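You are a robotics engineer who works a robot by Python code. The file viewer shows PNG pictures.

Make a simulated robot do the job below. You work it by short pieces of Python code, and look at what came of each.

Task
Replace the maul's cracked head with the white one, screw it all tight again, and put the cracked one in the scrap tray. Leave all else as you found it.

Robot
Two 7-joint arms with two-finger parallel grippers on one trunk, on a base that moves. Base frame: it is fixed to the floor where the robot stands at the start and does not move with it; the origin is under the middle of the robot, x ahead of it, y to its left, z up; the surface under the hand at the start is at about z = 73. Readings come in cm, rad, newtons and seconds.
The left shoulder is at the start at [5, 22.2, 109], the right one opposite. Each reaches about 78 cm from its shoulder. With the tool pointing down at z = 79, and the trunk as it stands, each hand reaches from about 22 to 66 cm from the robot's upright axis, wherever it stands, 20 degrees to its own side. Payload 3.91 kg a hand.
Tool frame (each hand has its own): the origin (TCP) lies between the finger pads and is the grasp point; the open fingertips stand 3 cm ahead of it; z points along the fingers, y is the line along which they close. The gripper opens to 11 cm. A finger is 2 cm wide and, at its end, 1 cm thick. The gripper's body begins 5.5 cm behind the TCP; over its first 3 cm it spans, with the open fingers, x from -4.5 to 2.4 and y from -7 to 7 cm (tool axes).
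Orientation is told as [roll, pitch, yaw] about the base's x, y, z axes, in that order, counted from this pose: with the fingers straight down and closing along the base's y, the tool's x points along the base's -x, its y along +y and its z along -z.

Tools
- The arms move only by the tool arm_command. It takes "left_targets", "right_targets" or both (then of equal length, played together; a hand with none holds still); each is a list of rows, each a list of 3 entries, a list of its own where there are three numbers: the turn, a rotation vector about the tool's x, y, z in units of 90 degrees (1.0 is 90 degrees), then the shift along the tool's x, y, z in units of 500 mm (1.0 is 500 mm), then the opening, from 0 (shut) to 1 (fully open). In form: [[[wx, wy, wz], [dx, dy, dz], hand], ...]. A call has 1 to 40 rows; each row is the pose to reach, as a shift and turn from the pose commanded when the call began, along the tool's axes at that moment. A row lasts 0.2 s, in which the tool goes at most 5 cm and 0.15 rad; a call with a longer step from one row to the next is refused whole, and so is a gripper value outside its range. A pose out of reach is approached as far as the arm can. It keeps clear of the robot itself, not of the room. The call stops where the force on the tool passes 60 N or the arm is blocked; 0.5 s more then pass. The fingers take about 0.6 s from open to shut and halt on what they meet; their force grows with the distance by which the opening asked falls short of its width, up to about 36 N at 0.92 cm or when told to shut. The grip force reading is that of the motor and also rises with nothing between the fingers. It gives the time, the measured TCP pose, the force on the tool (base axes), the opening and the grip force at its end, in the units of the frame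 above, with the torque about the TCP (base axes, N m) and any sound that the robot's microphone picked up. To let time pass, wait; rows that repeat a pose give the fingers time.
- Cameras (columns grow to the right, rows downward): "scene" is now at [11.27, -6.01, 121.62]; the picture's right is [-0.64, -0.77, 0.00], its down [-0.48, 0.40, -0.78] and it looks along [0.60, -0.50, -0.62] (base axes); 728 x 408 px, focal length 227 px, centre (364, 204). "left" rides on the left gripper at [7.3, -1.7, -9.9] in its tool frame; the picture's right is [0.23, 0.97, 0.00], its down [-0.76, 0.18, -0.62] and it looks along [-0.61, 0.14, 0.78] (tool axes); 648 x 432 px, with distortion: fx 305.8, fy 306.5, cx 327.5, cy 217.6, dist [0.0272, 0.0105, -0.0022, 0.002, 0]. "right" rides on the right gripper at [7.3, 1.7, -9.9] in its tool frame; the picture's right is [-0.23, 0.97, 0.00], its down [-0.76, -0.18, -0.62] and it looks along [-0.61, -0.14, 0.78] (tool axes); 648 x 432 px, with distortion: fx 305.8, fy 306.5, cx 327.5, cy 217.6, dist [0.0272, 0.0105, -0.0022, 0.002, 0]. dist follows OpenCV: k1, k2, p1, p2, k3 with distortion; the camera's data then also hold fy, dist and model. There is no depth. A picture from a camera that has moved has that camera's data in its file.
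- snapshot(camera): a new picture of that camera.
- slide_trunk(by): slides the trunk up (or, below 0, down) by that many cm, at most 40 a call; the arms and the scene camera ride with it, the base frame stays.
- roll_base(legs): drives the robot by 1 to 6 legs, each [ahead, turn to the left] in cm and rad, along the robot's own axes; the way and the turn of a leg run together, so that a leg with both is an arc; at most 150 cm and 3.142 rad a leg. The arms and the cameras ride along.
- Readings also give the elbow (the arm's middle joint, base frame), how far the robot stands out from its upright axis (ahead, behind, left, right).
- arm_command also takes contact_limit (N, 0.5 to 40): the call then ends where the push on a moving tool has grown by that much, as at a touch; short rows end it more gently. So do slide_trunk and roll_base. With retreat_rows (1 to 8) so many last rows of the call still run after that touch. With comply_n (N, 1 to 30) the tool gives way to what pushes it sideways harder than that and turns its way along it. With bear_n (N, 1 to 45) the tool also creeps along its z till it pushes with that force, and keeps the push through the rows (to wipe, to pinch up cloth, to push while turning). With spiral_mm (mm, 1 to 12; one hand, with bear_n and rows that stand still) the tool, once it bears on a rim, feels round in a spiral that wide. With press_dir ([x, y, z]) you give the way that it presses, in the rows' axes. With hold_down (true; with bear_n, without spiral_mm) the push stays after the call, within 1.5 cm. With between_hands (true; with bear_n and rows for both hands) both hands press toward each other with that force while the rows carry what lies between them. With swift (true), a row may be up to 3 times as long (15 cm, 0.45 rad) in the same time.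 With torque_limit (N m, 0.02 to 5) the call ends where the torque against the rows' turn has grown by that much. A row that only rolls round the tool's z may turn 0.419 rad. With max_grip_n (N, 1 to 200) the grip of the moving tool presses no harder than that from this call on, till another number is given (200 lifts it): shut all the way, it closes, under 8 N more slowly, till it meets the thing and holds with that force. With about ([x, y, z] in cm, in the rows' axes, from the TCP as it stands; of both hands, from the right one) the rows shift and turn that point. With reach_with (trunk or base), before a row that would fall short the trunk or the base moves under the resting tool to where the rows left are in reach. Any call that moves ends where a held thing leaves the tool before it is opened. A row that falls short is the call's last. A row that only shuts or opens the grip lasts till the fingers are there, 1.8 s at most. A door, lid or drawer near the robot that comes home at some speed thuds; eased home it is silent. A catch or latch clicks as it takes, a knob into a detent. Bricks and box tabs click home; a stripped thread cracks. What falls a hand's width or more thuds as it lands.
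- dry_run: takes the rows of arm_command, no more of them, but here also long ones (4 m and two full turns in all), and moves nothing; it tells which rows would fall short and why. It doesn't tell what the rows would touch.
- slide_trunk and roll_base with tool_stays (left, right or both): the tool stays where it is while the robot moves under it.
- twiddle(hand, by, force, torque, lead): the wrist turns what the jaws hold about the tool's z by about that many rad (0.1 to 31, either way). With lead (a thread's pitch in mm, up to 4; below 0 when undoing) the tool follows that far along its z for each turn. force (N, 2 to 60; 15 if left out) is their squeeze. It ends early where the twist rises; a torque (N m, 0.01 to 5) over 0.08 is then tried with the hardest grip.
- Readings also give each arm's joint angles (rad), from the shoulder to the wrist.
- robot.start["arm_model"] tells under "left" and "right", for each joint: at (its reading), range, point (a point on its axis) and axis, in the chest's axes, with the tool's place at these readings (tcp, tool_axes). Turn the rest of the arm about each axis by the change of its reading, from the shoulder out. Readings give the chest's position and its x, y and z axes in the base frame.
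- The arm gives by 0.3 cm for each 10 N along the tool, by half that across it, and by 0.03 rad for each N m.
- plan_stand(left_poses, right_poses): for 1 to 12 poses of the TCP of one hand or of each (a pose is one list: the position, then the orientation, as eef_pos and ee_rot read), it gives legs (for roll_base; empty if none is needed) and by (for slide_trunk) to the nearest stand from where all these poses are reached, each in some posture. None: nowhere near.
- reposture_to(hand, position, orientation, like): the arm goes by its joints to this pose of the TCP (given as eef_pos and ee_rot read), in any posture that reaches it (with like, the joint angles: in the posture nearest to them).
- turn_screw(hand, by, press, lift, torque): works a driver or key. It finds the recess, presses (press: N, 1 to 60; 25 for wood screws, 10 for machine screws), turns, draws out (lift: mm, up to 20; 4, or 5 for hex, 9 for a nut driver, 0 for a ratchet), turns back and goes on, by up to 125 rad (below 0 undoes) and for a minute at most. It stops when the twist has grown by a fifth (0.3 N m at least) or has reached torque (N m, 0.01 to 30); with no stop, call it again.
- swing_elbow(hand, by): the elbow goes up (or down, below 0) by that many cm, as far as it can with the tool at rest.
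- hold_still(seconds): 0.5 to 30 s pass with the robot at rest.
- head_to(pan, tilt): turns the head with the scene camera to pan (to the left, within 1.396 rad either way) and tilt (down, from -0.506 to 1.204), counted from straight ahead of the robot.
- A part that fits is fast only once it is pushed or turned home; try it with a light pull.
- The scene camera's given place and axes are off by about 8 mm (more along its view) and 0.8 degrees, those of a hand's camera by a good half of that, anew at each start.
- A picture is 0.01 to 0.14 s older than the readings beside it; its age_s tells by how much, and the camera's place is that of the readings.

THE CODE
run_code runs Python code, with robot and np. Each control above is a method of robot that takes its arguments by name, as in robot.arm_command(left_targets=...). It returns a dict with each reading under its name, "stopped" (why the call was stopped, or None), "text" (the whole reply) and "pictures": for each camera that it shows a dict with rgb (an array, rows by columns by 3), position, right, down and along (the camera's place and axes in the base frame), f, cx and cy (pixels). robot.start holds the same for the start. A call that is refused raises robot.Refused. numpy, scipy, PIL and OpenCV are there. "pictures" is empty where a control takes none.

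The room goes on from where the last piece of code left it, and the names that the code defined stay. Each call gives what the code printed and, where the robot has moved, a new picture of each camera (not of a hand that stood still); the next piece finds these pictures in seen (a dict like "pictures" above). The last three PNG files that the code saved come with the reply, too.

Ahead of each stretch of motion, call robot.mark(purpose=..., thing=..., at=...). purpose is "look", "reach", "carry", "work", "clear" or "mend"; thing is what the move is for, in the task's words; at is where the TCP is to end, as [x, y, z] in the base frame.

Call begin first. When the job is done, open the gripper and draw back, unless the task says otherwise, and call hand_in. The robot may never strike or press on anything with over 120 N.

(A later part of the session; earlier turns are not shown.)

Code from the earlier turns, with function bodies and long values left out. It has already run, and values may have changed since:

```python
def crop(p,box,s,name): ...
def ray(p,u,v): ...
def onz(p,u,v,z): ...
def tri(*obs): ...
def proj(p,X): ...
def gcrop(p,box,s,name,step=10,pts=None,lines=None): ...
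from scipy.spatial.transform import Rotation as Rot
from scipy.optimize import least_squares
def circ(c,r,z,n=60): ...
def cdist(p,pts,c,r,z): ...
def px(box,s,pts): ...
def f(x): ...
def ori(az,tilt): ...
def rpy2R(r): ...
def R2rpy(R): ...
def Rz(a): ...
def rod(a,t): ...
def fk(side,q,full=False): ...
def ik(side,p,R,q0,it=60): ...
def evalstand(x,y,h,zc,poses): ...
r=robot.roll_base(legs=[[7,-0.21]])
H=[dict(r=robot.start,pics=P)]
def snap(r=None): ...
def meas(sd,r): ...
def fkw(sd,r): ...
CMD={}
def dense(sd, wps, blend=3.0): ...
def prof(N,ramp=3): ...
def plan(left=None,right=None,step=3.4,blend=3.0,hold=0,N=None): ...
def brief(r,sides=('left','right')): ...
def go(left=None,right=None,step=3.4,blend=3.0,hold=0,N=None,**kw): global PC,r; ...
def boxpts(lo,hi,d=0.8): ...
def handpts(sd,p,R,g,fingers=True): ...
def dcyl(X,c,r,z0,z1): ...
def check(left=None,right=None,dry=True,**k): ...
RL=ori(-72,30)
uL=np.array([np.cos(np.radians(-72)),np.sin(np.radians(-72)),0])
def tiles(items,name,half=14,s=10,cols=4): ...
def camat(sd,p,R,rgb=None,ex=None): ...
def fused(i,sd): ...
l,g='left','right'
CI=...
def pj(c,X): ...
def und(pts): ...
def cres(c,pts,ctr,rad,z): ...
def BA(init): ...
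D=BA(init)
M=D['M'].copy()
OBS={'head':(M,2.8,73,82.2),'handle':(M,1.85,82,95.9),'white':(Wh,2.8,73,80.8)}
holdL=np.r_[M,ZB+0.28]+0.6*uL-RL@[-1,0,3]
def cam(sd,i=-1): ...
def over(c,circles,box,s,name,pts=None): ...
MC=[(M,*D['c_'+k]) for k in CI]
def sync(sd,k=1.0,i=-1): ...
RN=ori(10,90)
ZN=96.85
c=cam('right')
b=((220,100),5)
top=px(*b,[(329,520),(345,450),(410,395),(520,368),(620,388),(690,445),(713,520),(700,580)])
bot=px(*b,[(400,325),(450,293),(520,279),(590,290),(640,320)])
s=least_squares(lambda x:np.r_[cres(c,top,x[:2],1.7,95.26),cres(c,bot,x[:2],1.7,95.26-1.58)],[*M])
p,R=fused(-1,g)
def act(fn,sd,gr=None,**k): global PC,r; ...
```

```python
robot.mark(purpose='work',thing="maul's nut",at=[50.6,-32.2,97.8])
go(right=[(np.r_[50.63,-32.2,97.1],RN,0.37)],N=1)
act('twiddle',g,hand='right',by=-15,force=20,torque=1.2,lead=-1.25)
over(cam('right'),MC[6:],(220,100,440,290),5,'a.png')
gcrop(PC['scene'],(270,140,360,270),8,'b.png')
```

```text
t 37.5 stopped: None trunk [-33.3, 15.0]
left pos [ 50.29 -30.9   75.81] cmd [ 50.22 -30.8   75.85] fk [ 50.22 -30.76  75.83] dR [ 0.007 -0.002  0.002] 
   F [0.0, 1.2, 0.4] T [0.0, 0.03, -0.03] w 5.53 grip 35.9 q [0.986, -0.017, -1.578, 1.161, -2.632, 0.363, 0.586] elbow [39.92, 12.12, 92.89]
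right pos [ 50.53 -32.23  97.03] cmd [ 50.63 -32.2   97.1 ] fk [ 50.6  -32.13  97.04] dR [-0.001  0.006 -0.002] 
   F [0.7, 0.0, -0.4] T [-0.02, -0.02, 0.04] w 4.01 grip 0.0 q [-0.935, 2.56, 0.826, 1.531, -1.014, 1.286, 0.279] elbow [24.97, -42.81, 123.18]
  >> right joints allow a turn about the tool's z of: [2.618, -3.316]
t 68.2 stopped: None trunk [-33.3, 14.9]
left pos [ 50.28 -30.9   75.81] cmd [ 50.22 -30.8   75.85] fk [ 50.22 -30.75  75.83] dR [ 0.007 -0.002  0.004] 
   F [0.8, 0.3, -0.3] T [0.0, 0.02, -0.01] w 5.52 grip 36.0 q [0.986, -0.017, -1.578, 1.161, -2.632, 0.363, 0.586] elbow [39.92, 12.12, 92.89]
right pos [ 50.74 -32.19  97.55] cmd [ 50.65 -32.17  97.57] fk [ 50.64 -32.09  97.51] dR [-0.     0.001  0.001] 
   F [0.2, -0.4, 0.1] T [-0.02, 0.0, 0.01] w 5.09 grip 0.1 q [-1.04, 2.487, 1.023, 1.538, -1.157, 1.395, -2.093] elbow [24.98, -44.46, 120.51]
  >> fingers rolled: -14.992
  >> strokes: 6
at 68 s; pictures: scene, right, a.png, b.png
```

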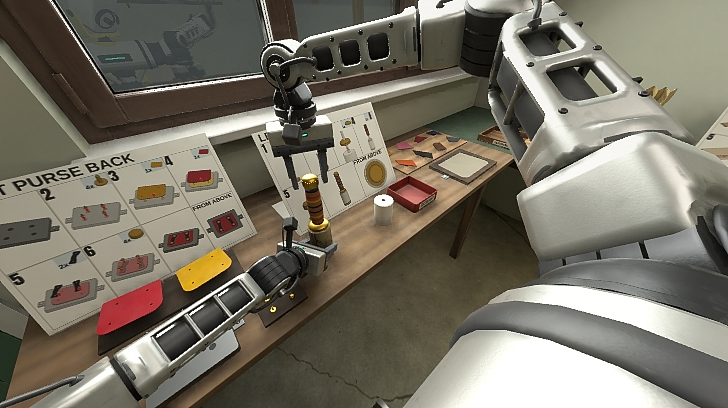

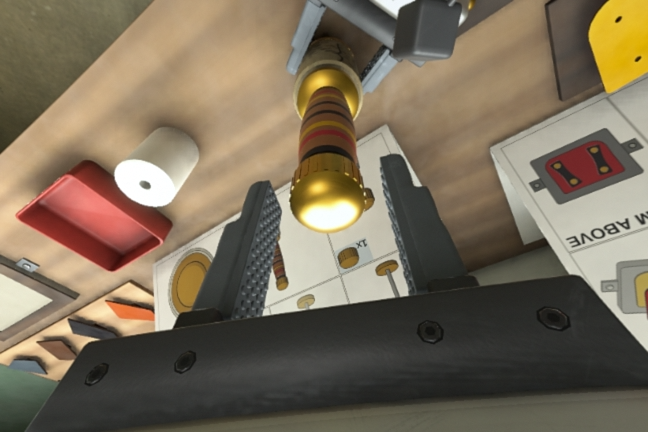

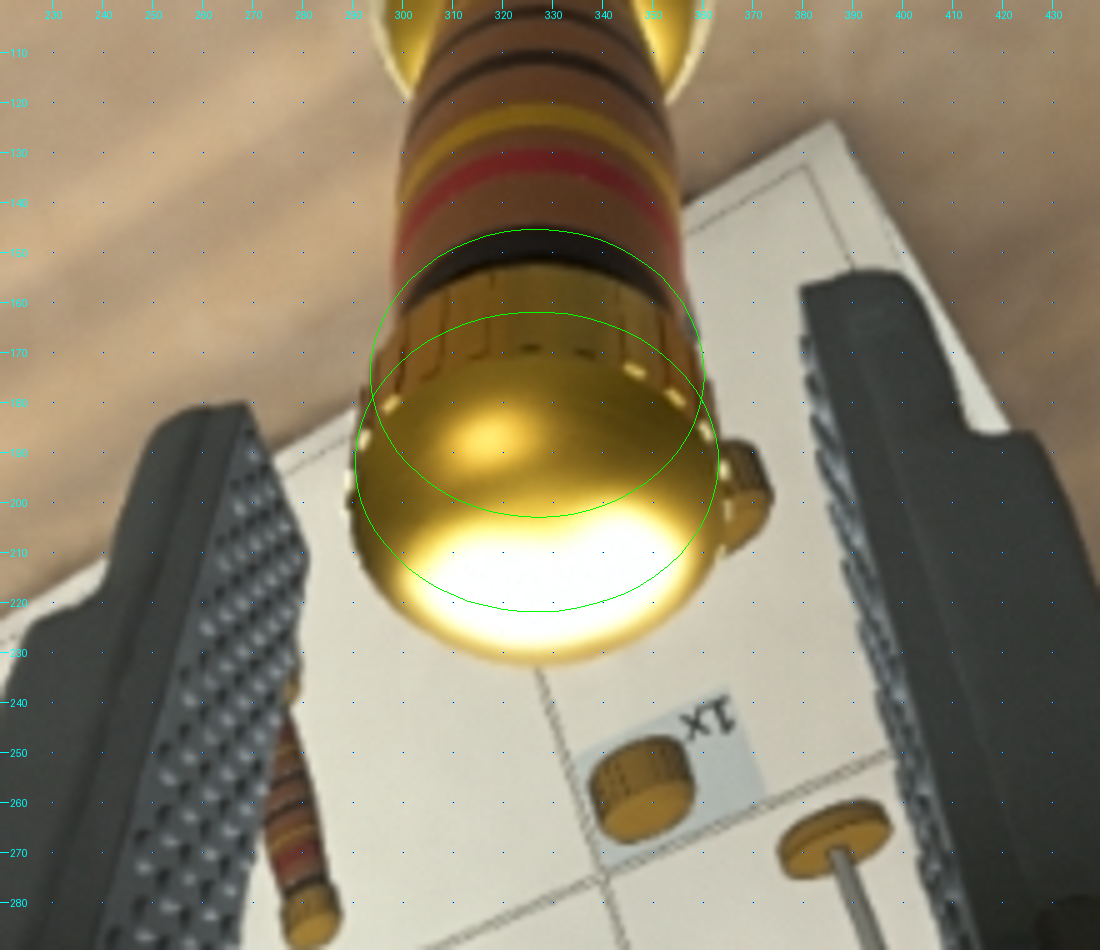

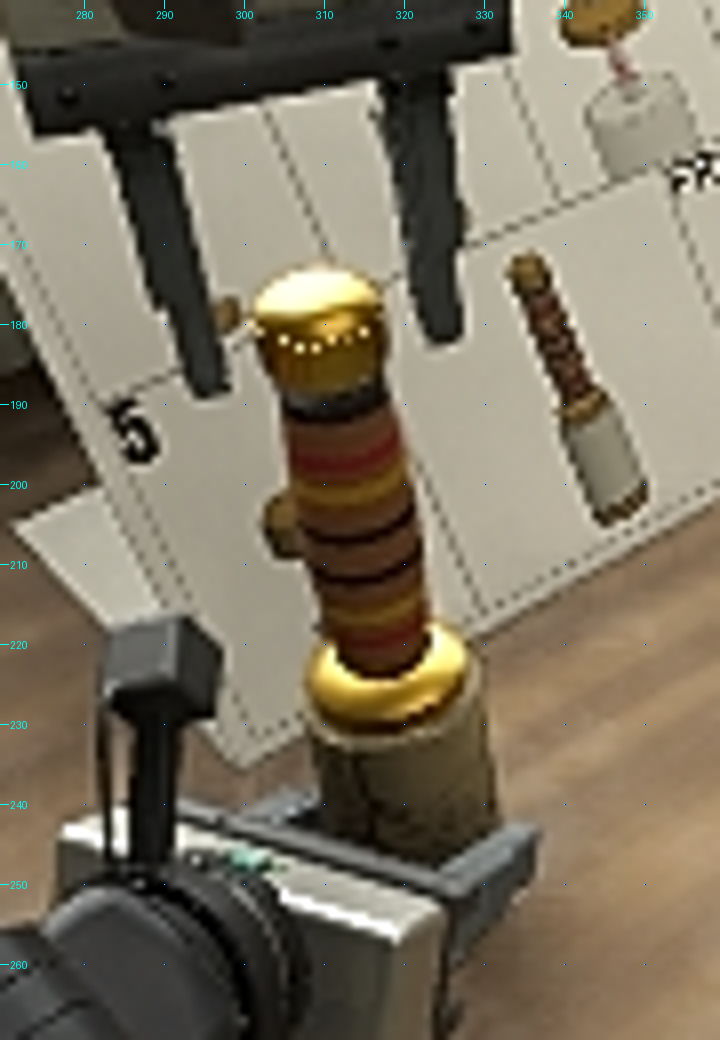

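```python
c=cam('right');b=((220,100),5);iN2=len(H)-1
top=px(*b,[(352,490),(372,430),(430,375),(530,348),(590,353),(670,395),(720,465),(724,510)]);bot=px(*b,[(405,305),(460,275),(530,262),(600,270),(665,303)])
s=least_squares(lambda x:np.r_[cres(c,top,x[:2],1.7,x[2]),cres(c,bot,x[:2],1.7,x[2]-1.58),(x[:2]-[50.65,-32.2])/0.05],[*M,95.26]);print(s.x.round(2),s.fun.round(1))
robot.mark(purpose='work',thing="maul's nut",at=[50.6,-32.2,98.3])
act('twiddle',g,hand='right',by=-22,force=20,torque=1.2,lead=-1.4)
over(cam('right'),MC[6:],(220,100,440,290),5,'a.png')
gcrop(PC['scene'],(270,140,360,270),8,'b.png')
```

```text
[ 50.67 -32.2   95.92] [-0.6 -0.4  0.   0.1  0.3 -0.3 -0.1 -0.3  0.8 -0.2 -0.6 -0.3  0.5  0.3
 -0. ]
t 120.0 stopped: it has come off its thread and is still held trunk [-33.3, 14.9]
left pos [ 50.29 -30.9   75.81] cmd [ 50.22 -30.8   75.85] fk [ 50.17 -30.75  75.75] dR [ 0.007 -0.002  0.004] 
   F [0.7, -0.8, 0.5] T [-0.03, 0.04, 0.0] w 5.51 grip 35.9 q [0.984, -0.017, -1.578, 1.161, -2.634, 0.363, 0.586] elbow [39.92, 12.12, 92.89]
right pos [ 50.68 -32.23  98.15] cmd [ 50.69 -32.18  98.23] fk [ 50.7  -32.12  98.17] dR [-0.001  0.     0.001] 
   F [-0.6, -0.1, -2.4] T [0.01, -0.04, -0.01] w 3.36 grip 17.9 q [-1.049, 2.471, 1.063, 1.543, -1.18, 1.415, -2.602] elbow [24.49, -44.69, 120.48]
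  >> fingers rolled: -13.09
  >> strokes: 9
  >> stopped: it has come off its thread and is still held
at 120 s; pictures: scene, right, a.png, b.png
```

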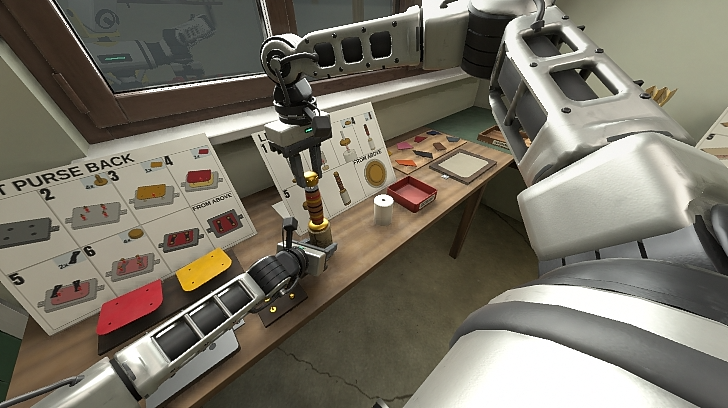

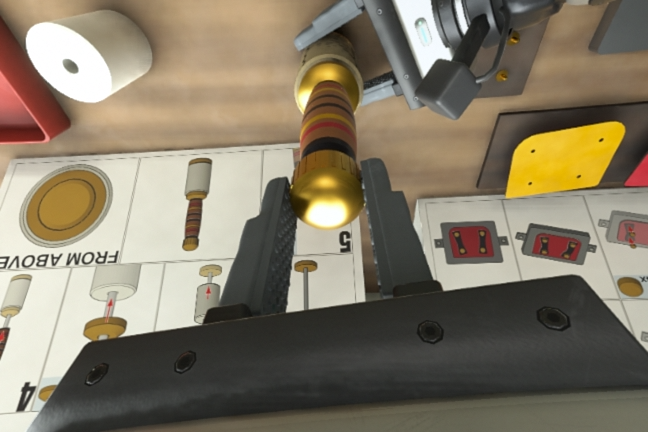

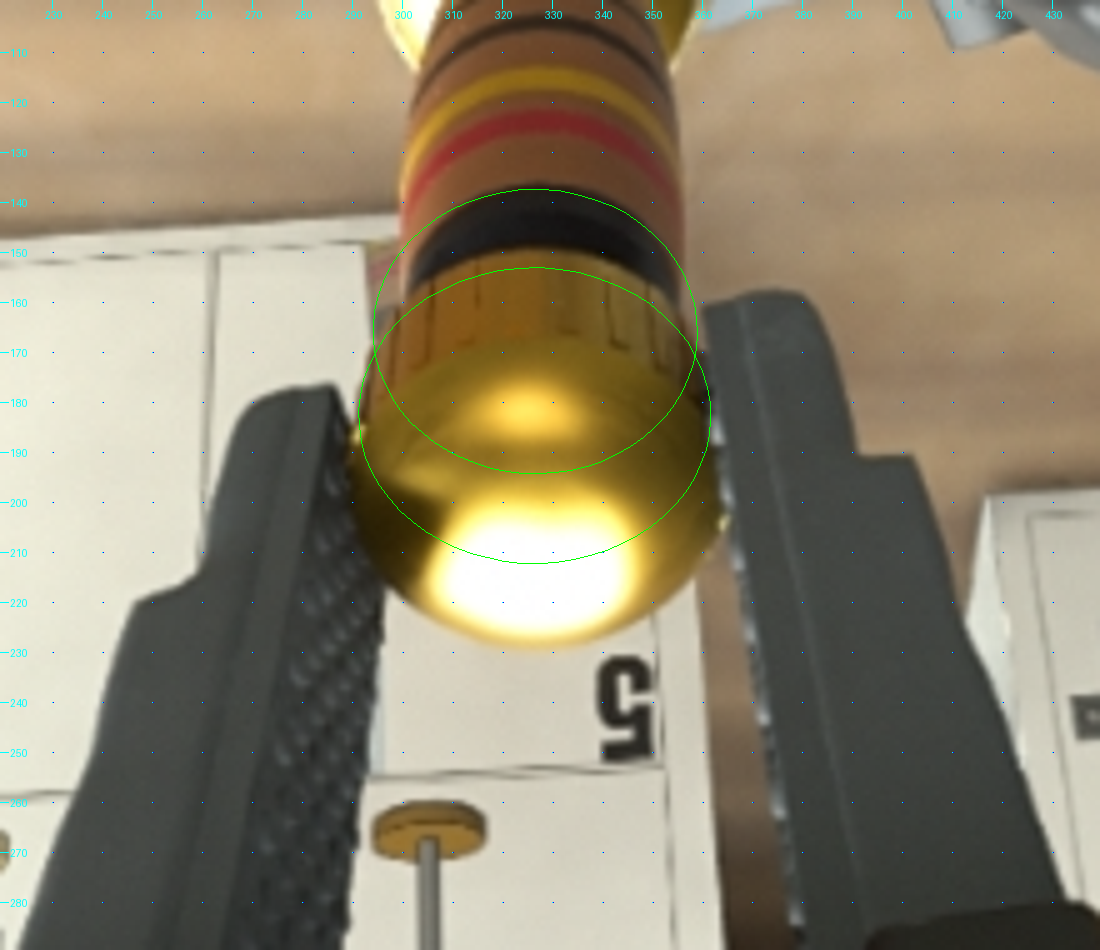

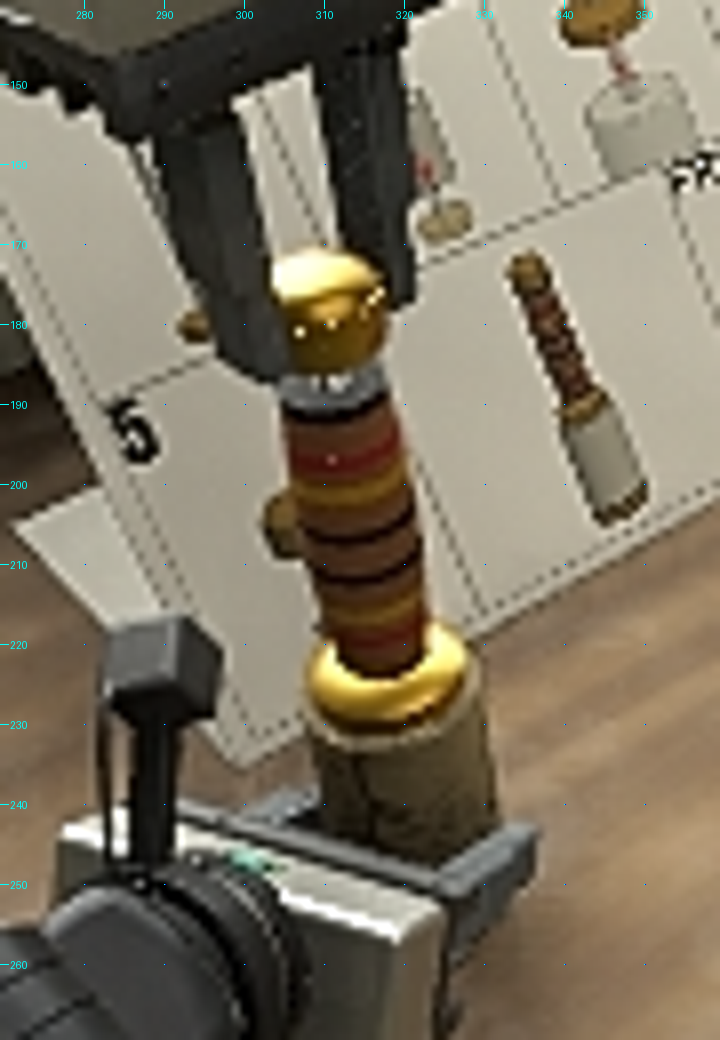

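```python
iN3=len(H)-1
print(CMD[g][1].round(3))
NUTP=np.array([42.5,-40.5]);RNP=ori(165,90)
p0=CMD[g][0];CMD[g][2]=0.2
rw=[(p0+[0,0,3.5],None,0.2),(np.r_[44.5,-38.5,100.5],RNP,0.2),(np.r_[NUTP,92],RNP,0.2),(np.r_[NUTP,77.2],RNP,0.2)]
check(right=rw,blend=1.5)
```

```text
[[-1.     0.011  0.021]
 [ 0.011  1.    -0.009]
 [-0.021 -0.008 -1.   ]]
13 rows {'hands': (5.49, 12), 'right-bench': (1.0, 12), 'right-head': (1.58, 12), 'right-handle': (0.39, 0), 'right-white': (2.51, 12), 'right-sheet': (14.07, 12)}
every row is in reach
at 120 s; pictures: scene
```

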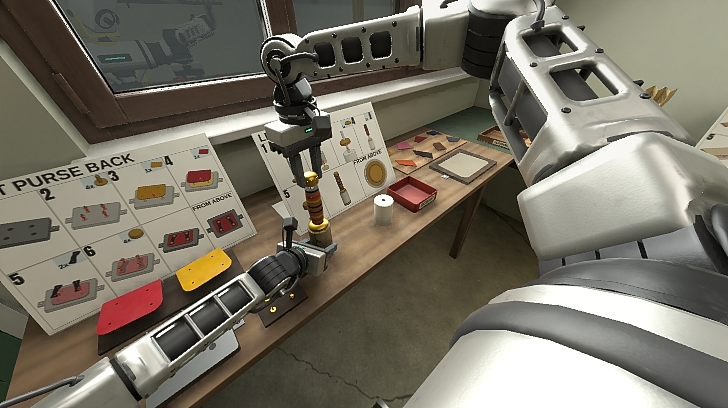

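```python
NUTP=np.array([41.7,-40.7])
rw=[(p0+[0,0,3.5],None,0.2),(np.r_[44,-38.5,100.5],RNP,0.2),(np.r_[NUTP,92],RNP,0.2),(np.r_[NUTP,77.1],RNP,0.2)]
robot.mark(purpose='carry',thing="maul's nut",at=[*NUTP,76.5])
go(right=rw,blend=1.5,step=3.0)
go(right=[(np.r_[NUTP,76.2],RNP,0.2)],N=5,contact_limit=3)
```

```text
t 123.4 stopped: None trunk [-33.3, 14.9]
left pos [ 50.29 -30.9   75.81] cmd [ 50.22 -30.8   75.85] fk [ 50.25 -30.71  75.74] dR [ 0.007 -0.002  0.004] 
   F [0.6, 0.3, 0.9] T [-0.01, -0.07, 0.1] w 5.51 grip 35.9 q [0.984, -0.017, -1.578, 1.159, -2.634, 0.363, 0.586] elbow [39.95, 12.13, 92.66]
right pos [ 41.53 -40.76  77.15] cmd [ 41.7 -40.7  77.1] fk [ 41.69 -40.69  77.12] dR [0.    0.001 0.009] 
   F [-0.9, 1.3, -1.6] T [-0.02, -0.02, -0.01] w 3.3 grip 35.3 q [-1.164, 2.318, 0.511, 1.738, -1.351, 0.805, -2.428] elbow [21.69, -48.38, 115.84]
  >> right joints allow a turn about the tool's z of: [5.585, -0.524]
t 124.9 stopped: stopped in row 5 (right hand): the force on the tool changed by as much as was asked; the commanded pose now lies on the row's line, as far along as the tool got trunk [-33.3, 14.9]
left pos [ 50.29 -30.9   75.81] cmd [ 50.22 -30.8   75.85] fk [ 50.26 -30.74  75.79] dR [ 0.007 -0.002  0.004] 
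   F [0.0, 0.5, 0.1] T [0.01, 0.03, -0.01] w 5.51 grip 35.6 q [0.986, -0.017, -1.578, 1.161, -2.634, 0.365, 0.586] elbow [40.16, 11.95, 93.08]
right pos [ 41.78 -40.77  76.51] cmd [ 41.78 -40.77  76.51] fk [ 41.74 -40.59  76.49] dR [0. 0. 0.] 
   F [-1.0, -1.3, -2.0] T [0.02, 0.01, 0.01] w 3.3 grip 35.8 q [-1.154, 2.365, 0.454, 1.728, -1.304, 0.749, -2.442] elbow [23.28, -47.62, 116.19]
  >> right joints allow a turn about the tool's z of: [5.585, -0.524]
  >> stopped in row 5 (right hand): the force on the tool changed by as much as was asked; the commanded pose now lies on the row's line, as far along as the tool got
at 125 s; pictures: scene, right
```

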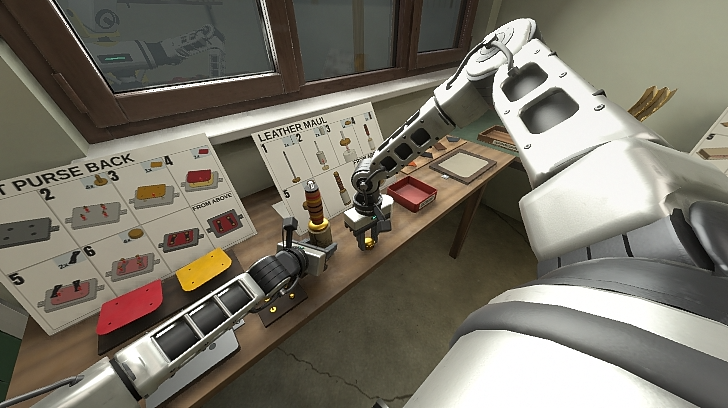

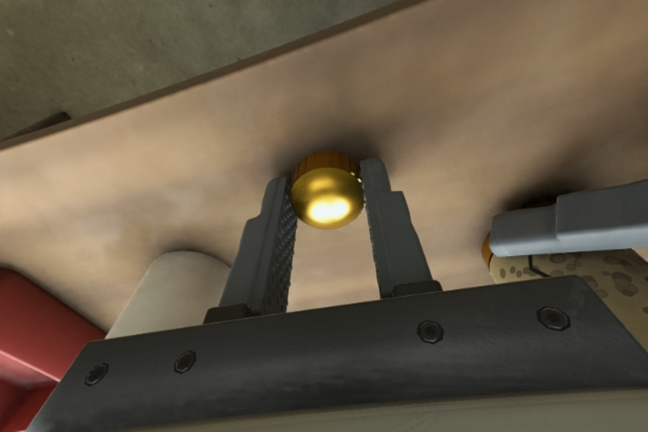

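```python
iNutDown=len(H)-1;sync(g);NUTPOSE=[x.copy() for x in CMD[g][:2]]
gcrop(PC[g],(460,180,648,320),6,'b.png')
OBS['nut']=(NUTP,1.7,73,75.5);OBS['handle']=(M,1.85,82,94.9)
RH=ori(100,90);M2=np.array([50.66,-32.2])
p0=CMD[g][0].copy()
robot.mark(purpose='clear',thing="maul's nut",at=[*NUTP,92])
go(right=[(None,None,0.47)],N=1)
rw=[(np.r_[NUTP,92],RNP,0.5),(np.r_[44.5,-38,100.5],ori(140,90),0.52),(np.r_[M2,100.5],RH,0.52),(np.r_[M2,90.8],RH,0.45)]
check(right=rw,blend=2,dry=False)
```

```text
t 125.4 stopped: None trunk [-33.3, 14.9]
left pos [ 50.29 -30.9   75.81] cmd [ 50.22 -30.8   75.85] fk [ 50.26 -30.73  75.79] dR [ 0.007 -0.002  0.004] 
   F [-0.4, -0.3, 0.2] T [-0.02, 0.03, 0.0] w 5.51 grip 36.3 q [0.986, -0.017, -1.578, 1.161, -2.634, 0.365, 0.586] elbow [40.16, 11.95, 93.08]
right pos [ 41.8  -40.77  76.52] cmd [ 41.75 -40.68  76.5 ] fk [ 41.74 -40.58  76.49] dR [ 0.    -0.001 -0.   ] 
   F [-0.2, 0.0, -0.2] T [-0.01, 0.01, -0.05] w 5.2 grip 0.1 q [-1.154, 2.365, 0.454, 1.728, -1.304, 0.749, -2.442] elbow [23.28, -47.62, 116.19]
  >> right joints allow a turn about the tool's z of: [5.585, -0.524]
18 rows {'hands': (3.22, 17), 'right-bench': (1.41, 0), 'right-head': (2.26, 0), 'right-handle': (0.61, 17), 'right-white': (2.69, 0), 'right-nut': (0.87, 0), 'right-sheet': (11.72, 17)}
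at 125 s; pictures: scene, right, b.png
```

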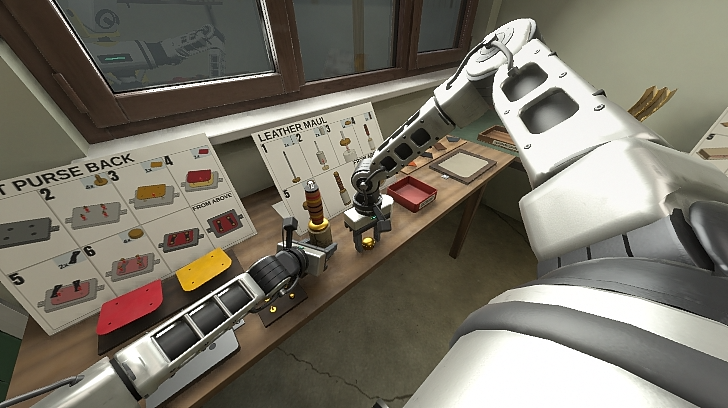

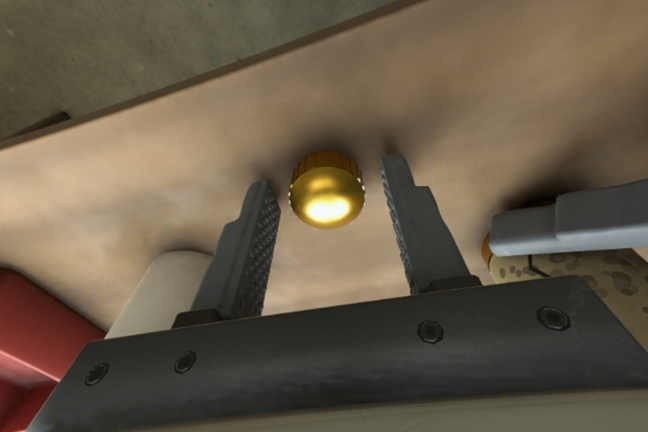

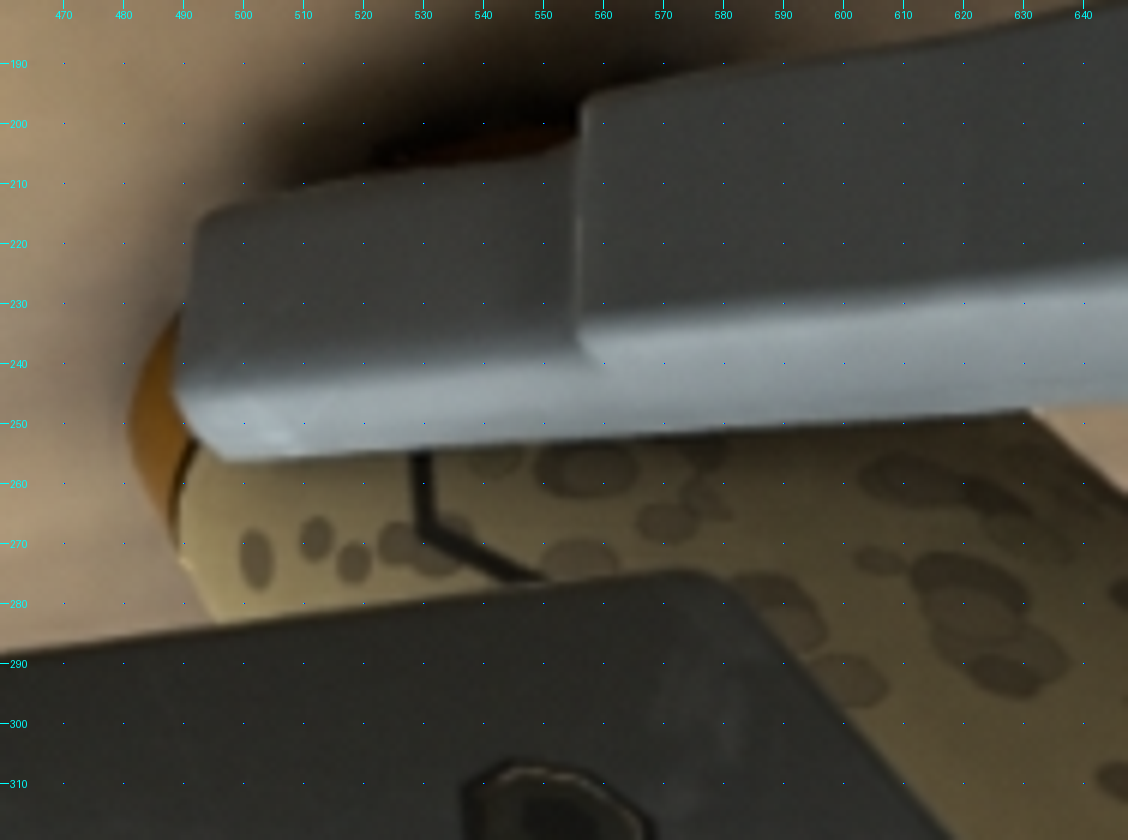

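```python
robot.mark(purpose='reach',thing="maul's handle",at=[*M2,90.8])
rw[-1]=(np.r_[M2,95.5],RH,0.5)
go(right=rw,blend=2);iRod0=len(H)-1
over(cam(g),[(M2,1.45,93.68),(M2,0.5,94.6)],(270,130,390,250),9,'a.png')
```

```text
t 129.2 stopped: None trunk [-33.3, 14.9]
left pos [ 50.29 -30.9   75.81] cmd [ 50.22 -30.8   75.85] fk [ 50.25 -30.73  75.81] dR [ 0.007 -0.002  0.004] 
   F [0.2, 1.0, -0.5] T [-0.03, 0.03, 0.0] w 5.51 grip 36.3 q [0.986, -0.017, -1.578, 1.161, -2.634, 0.365, 0.586] elbow [40.16, 11.95, 93.08]
right pos [ 50.62 -32.24  95.53] cmd [ 50.66 -32.2   95.5 ] fk [ 50.66 -32.22  95.55] dR [-0.005 -0.005 -0.006] 
   F [-0.2, -0.5, -0.6] T [-0.02, -0.02, 0.03] w 5.55 grip 0.1 q [-0.96, 2.555, 0.819, 1.545, -1.04, 1.25, -1.274] elbow [25.02, -43.14, 122.47]
  >> right joints allow a turn about the tool's z of: [4.189, -1.745]
at 129 s; pictures: scene, right, a.png
```

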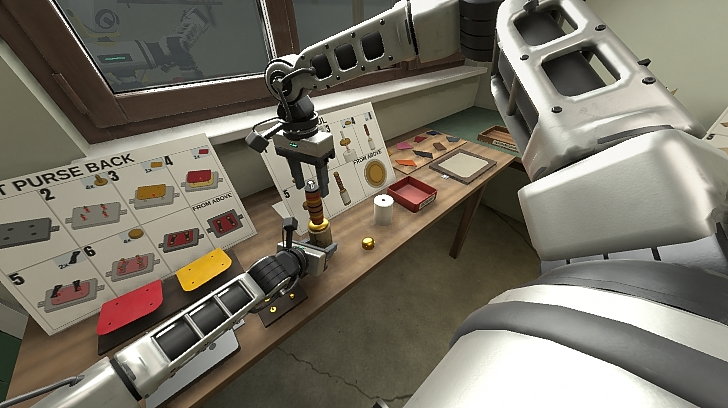

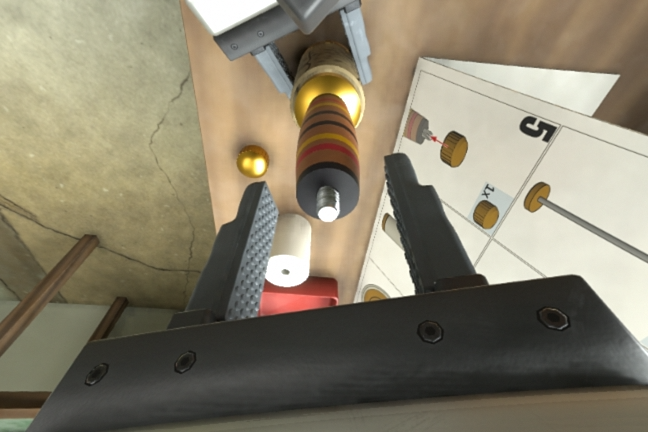

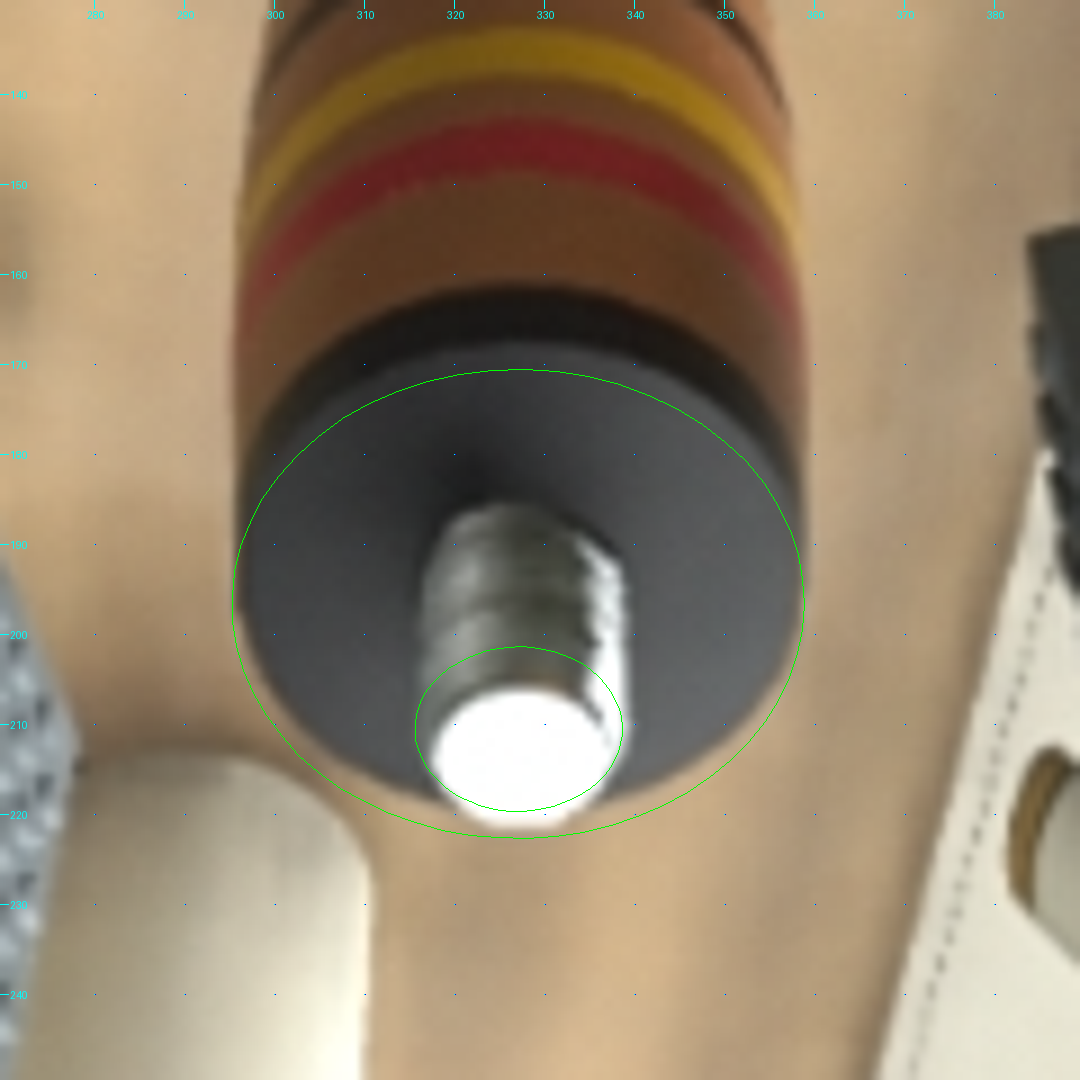

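```python
sync(g,0.6);M2=np.array([50.68,-32.15])
go(right=[(np.r_[M2,90.9],RH,0.40)],step=1.6)
go(right=[(None,None,0.2)],N=1);iHgrip=len(H)-1
```

```text
t 130.6 stopped: None trunk [-33.3, 14.9]
left pos [ 50.29 -30.9   75.81] cmd [ 50.22 -30.8   75.85] fk [ 50.26 -30.73  75.81] dR [ 0.007 -0.002  0.004] 
   F [-0.5, 0.4, -0.6] T [-0.02, 0.07, 0.02] w 5.51 grip 36.1 q [0.986, -0.017, -1.578, 1.161, -2.634, 0.365, 0.586] elbow [40.16, 11.95, 93.08]
right pos [ 50.68 -32.24  90.84] cmd [ 50.68 -32.15  90.9 ] fk [ 50.61 -32.14  90.9 ] dR [ 0.004 -0.002 -0.005] 
   F [0.6, 0.2, -0.5] T [0.03, -0.02, -0.03] w 4.3 grip 0.1 q [-1.038, 2.56, 0.782, 1.564, -1.079, 1.141, -1.258] elbow [26.06, -43.17, 121.0]
  >> right joints allow a turn about the tool's z of: [4.189, -1.745]
t 131.2 stopped: None trunk [-33.3, 14.9]
left pos [ 50.29 -30.9   75.81] cmd [ 50.22 -30.8   75.85] fk [ 50.19 -30.72  75.72] dR [ 0.007 -0.002  0.002] 
   F [0.4, 0.4, -0.9] T [0.01, 0.02, -0.01] w 5.51 grip 35.6 q [0.984, -0.017, -1.578, 1.161, -2.634, 0.365, 0.586] elbow [40.16, 11.95, 93.08]
right pos [ 50.7  -32.24  90.84] cmd [ 50.68 -32.15  90.9 ] fk [ 50.6  -32.14  90.89] dR [ 0.004 -0.002 -0.005] 
   F [0.8, 0.8, -0.4] T [0.01, -0.01, 0.0] w 3.34 grip 36.3 q [-1.038, 2.56, 0.782, 1.564, -1.079, 1.141, -1.258] elbow [26.06, -43.17, 121.0]
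  >> right joints allow a turn about the tool's z of: [4.189, -1.745]
at 131 s; pictures: scene, right
```

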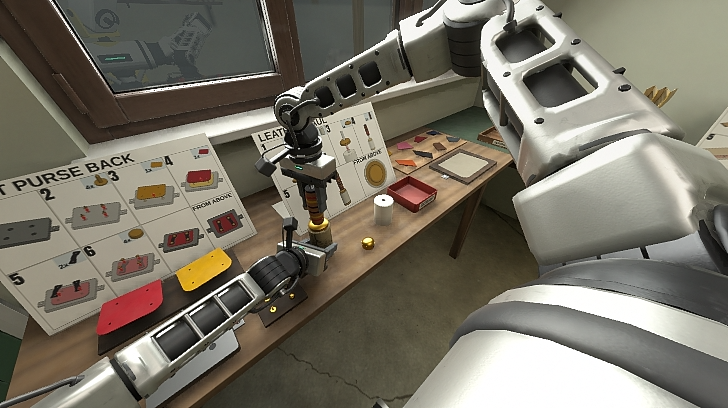

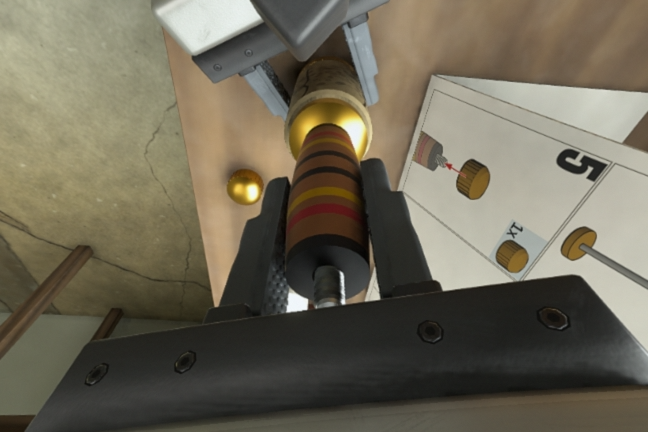

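```python
HP=np.array([52.5,-43.5])
robot.mark(purpose='carry',thing="maul's handle",at=[*HP,80.5])
go(right=[(np.r_[M2,103.0],RH,0.2)],N=14,contact_limit=12);iHup=len(H)-1
gcrop(PC[g],(270,30,390,250),5,'a.png');gcrop(PC['scene'],(270,110,360,250),8,'b.png')
```

```text
t 136.6 stopped: None trunk [-33.3, 14.9]
left pos [ 50.29 -30.9   75.81] cmd [ 50.22 -30.8   75.85] fk [ 50.31 -30.8   75.79] dR [ 0.007 -0.002  0.004] 
   F [0.0, -0.2, -0.4] T [-0.03, 0.02, 0.01] w 5.51 grip 35.8 q [0.986, -0.016, -1.576, 1.164, -2.634, 0.367, 0.586] elbow [39.99, 12.39, 92.66]
right pos [ 50.53 -32.28 102.93] cmd [ 50.68 -32.15 103.  ] fk [ 50.66 -32.27 103.01] dR [ 0.004 -0.    -0.005] 
   F [0.2, 0.2, -0.7] T [-0.01, 0.0, -0.03] w 3.34 grip 35.9 q [-0.857, 2.559, 0.887, 1.463, -0.96, 1.428, -1.323] elbow [23.76, -42.52, 124.79]
  >> right joints allow a turn about the tool's z of: [4.189, -1.745]
at 137 s; pictures: scene, right, a.png, b.png
```

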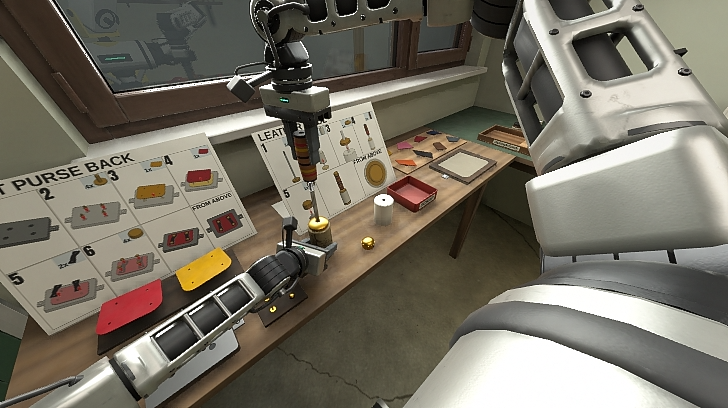

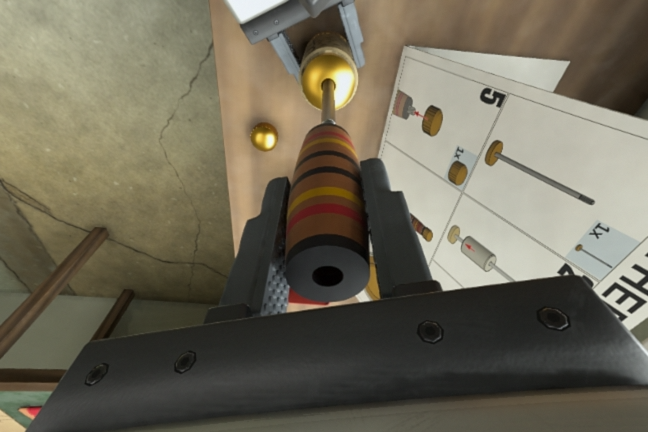

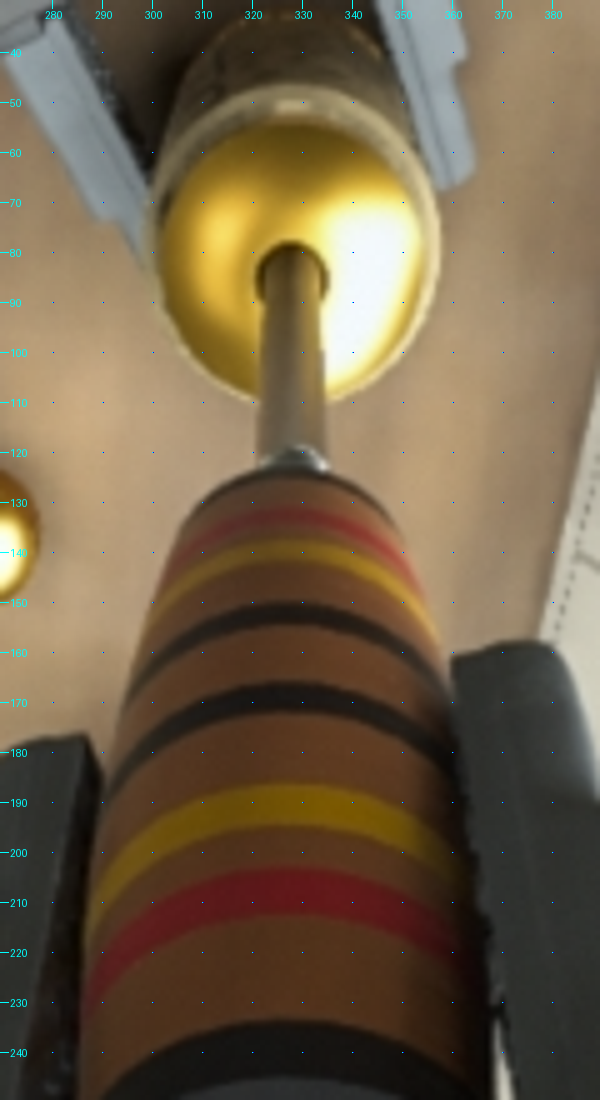

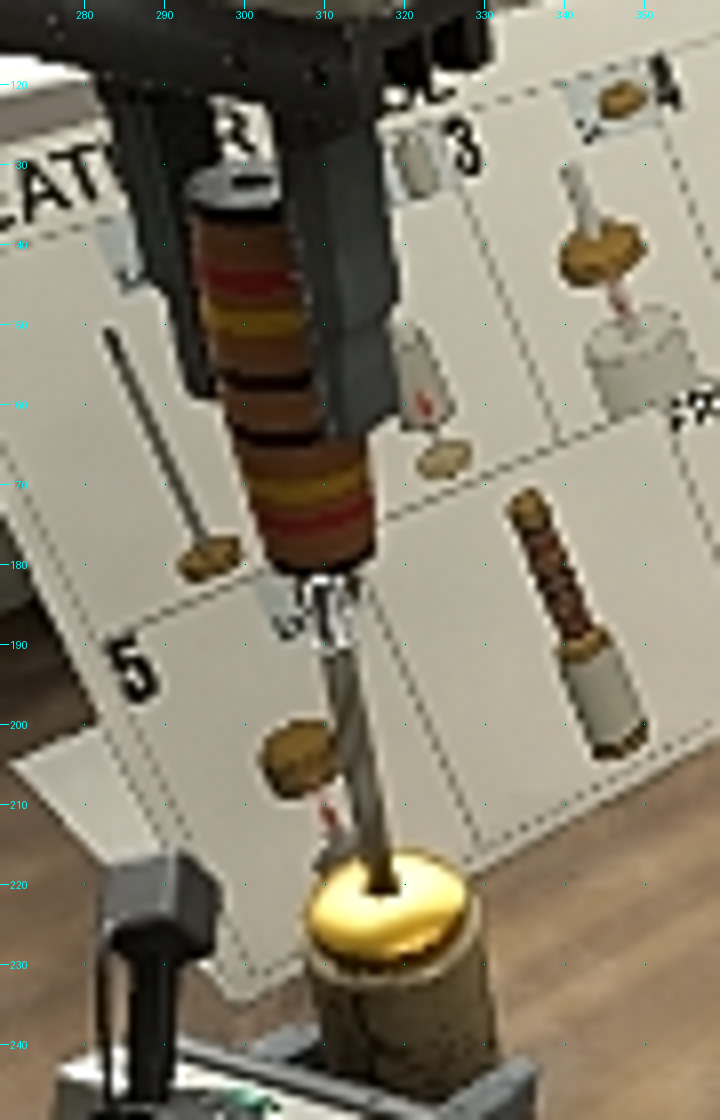

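```python
OBS.pop('handle');OBS['rod']=(M2,0.5,82,94.9);OBS['head']=(M2,2.8,73,83.2)
RHP=ori(5,90)
rw=[(np.r_[M2,104],None,0.2),(np.r_[52,-42,103],ori(50,90),0.2),(np.r_[HP,91],RHP,0.2),(np.r_[HP,81.0],RHP,0.2)]
check(right=rw,blend=2.5)
```

```text
18 rows {'hands': (8.02, 17), 'right-bench': (4.8, 17), 'right-head': (4.24, 17), 'right-white': (5.95, 17), 'right-nut': (8.34, 17), 'right-rod': (4.97, 14), 'right-sheet': (3.11, 17)}
right hand would fall short: row 17, 18 (row 17: joint 1, 2 at its end (1 is at the shoulder); short by 1.9 cm and 0.0 rad; another posture of the arm reaches the last pose; with reach_with the robot looks for a place from which the rows are in reach)
at 137 s; pictures: scene
```

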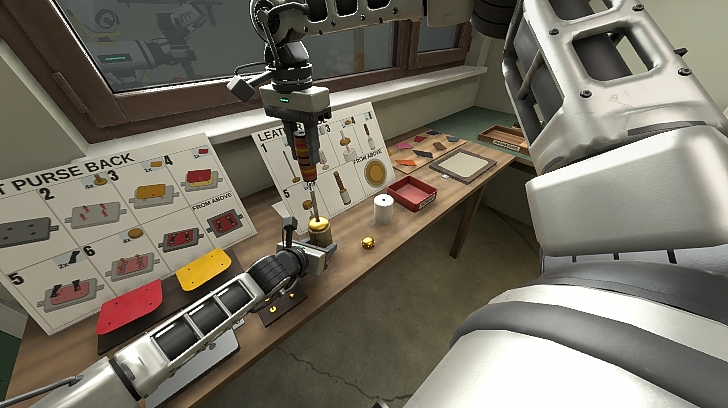

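```python
def dry(sd,poses):
    p0,Rc,_=CMD[sd];rows=[]
    for p,R in poses:
        v=Rot.from_matrix(Rc.T@R).as_rotvec()
        rows.append([(v/(np.pi/2)).tolist(),(Rc.T@(np.array(p)-p0)/50).tolist(),0.2])
    print(robot.dry_run(**{sd+'_targets':rows})['text'])
for hp in ([50.5,-43],[49.5,-42.5],[48.5,-42.3]):
    dry(g,[(np.r_[M2,104],RH),(np.r_[hp,103],ori(50,90)),(np.r_[hp,91],RHP),(np.r_[hp,80.2],RHP)])
hp=[49.5,-42.5];RS=ori(10,28)
dry(g,[(np.r_[M2,104],RH),(np.r_[hp,103],ori(50,90)),(np.r_[hp,91],RHP),(np.r_[hp,80.2],RHP),(np.r_[hp,90],RHP),([42,-35,86],RS),([49.5,-32.4,80],RS),([49.5,-32.4,102],RS),([43,-66,97],ori(-25,28)),([43,-67,79],ori(-25,28)),([36,-60,88],ori(-20,28)),([43.3,-51.6,78.7],ori(-10,28)),([43.3,-51.6,102],ori(-10,28)),([49.5,-32.4,102],RS),([49.5,-32.4,80],RS)])
```

```text
right hand would fall short: row 4 (row 4: joint 1, 2 at its end (1 is at the shoulder); short by 0.8 cm and 0.0 rad; another posture of the arm reaches the last pose; with reach_with the robot looks for a place from which the rows are in reach)
every row is in reach
every row is in reach
right hand would fall short: row 6, 7, 8, 15 (row 6: joint 1, 5 at its end (1 is at the shoulder); short by 1.5 cm and 0.122 rad; another posture of the arm reaches the last pose; with reach_with the robot looks for a place from which the rows are in reach)
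at 137 s; pictures: scene
```

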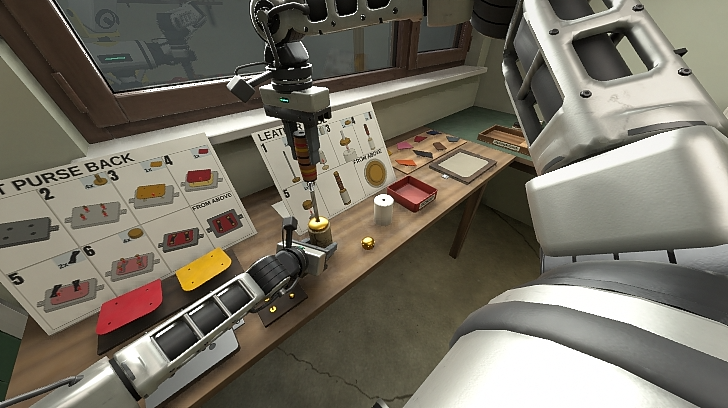

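```python
HP=np.array([49.4,-42.5])
robot.mark(purpose='carry',thing="maul's handle",at=[*HP,80.5])
rw=[(np.r_[M2,104],None,0.2),(np.r_[49.6,-41.5,103],ori(60,90),0.2),(np.r_[HP,89],RHP,0.2),(np.r_[HP,81.1],RHP,0.2)]
check(right=rw,blend=2.5)
go(right=rw,blend=2.5)
sync(g,0.7)
go(right=[(np.r_[HP,80.1],RHP,0.2)],N=6,contact_limit=3);iHdn=len(H)-1
```

```text
17 rows {'hands': (6.9, 16), 'right-bench': (4.9, 16), 'right-head': (3.68, 16), 'right-white': (4.9, 16), 'right-nut': (5.48, 16), 'right-rod': (3.54, 12), 'right-sheet': (6.01, 16)}
every row is in reach
t 140.3 stopped: None trunk [-33.3, 14.9]
left pos [ 50.28 -30.89  75.81] cmd [ 50.22 -30.8   75.85] fk [ 50.28 -30.83  75.83] dR [ 0.007 -0.002  0.004] 
   F [-0.6, 1.1, 0.7] T [0.03, 0.04, -0.01] w 5.51 grip 36.0 q [0.986, -0.017, -1.578, 1.162, -2.634, 0.365, 0.586] elbow [40.11, 12.37, 92.82]
right pos [ 49.25 -42.6   81.19] cmd [ 49.4 -42.5  81.1] fk [ 49.37 -42.5   81.22] dR [ 0.001 -0.002 -0.003] 
   F [-0.3, -0.1, 0.1] T [-0.01, 0.01, 0.0] w 3.34 grip 35.9 q [-1.155, 2.51, 0.503, 1.414, -0.986, 0.89, 0.084] elbow [26.43, -44.95, 117.58]
  >> right joints allow a turn about the tool's z of: [2.967, -2.967]
t 142.2 stopped: stopped in row 6 (right hand): the force on the tool changed by as much as was asked; the commanded pose now lies on the row's line, as far along as the tool got trunk [-33.3, 14.9]
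left pos [ 50.28 -30.89  75.81] cmd [ 50.22 -30.8   75.85] fk [ 50.3  -30.8   75.82] dR [ 0.007 -0.002  0.004] 
   F [0.9, 0.2, 0.2] T [-0.04, 0.01, 0.03] w 5.51 grip 36.2 q [0.986, -0.017, -1.578, 1.161, -2.632, 0.365, 0.586] elbow [40.06, 12.47, 92.76]
right pos [ 49.41 -42.39  80.37] cmd [ 49.41 -42.39  80.37] fk [ 49.44 -42.51  80.27] dR [0. 0. 0.] 
   F [0.6, 1.1, 0.7] T [-0.01, 0.02, -0.02] w 3.34 grip 35.9 q [-1.157, 2.557, 0.436, 1.4, -0.913, 0.836, 0.049] elbow [27.07, -44.1, 117.46]
  >> right joints allow a turn about the tool's z of: [2.967, -2.967]
  >> stopped in row 6 (right hand): the force on the tool changed by as much as was asked; the commanded pose now lies on the row's line, as far along as the tool got
at 142 s; pictures: scene, right
```

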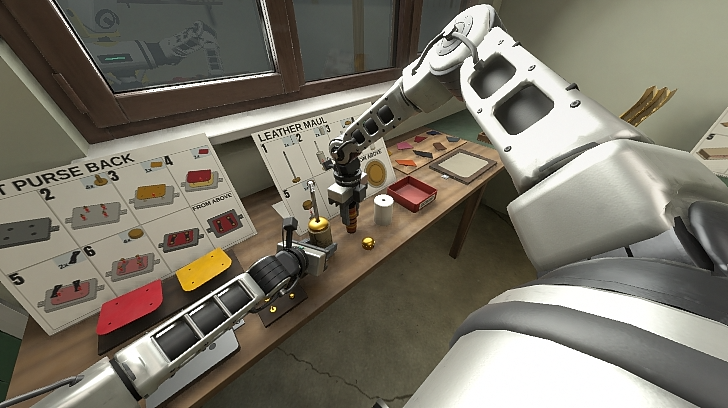

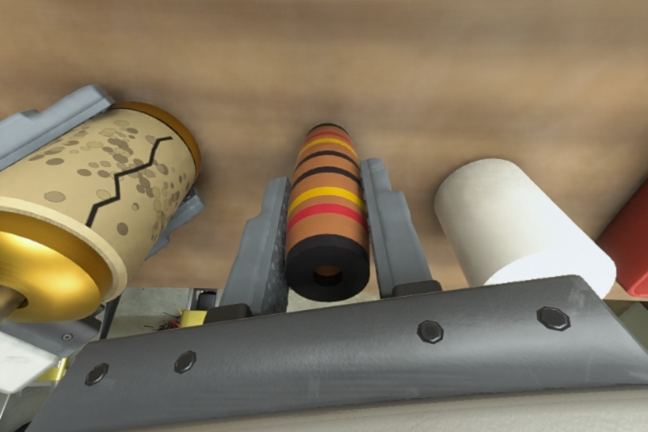

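```python
sync(g);HPOSE=[x.copy() for x in CMD[g][:2]];OBS['handle']=(HP,1.75,73,83.3)
RC=ori(-72,3)
colL=np.r_[M2,82.32]-RC@[-1,0,1.8];print(colL)
dry(l,[(colL,RC),(colL+[0,0,14],RC),(colL+[0,0,14]-9*uL,RC)])
over(cam(g),[(M2,*D['c_'+k]) for k in list(CI)[:6]],(0,70,230,340),4,'a.png')
```

```text
[ 50.1407044  -30.49021882  83.41283426]
every row is in reach
at 142 s; pictures: scene, a.png
```

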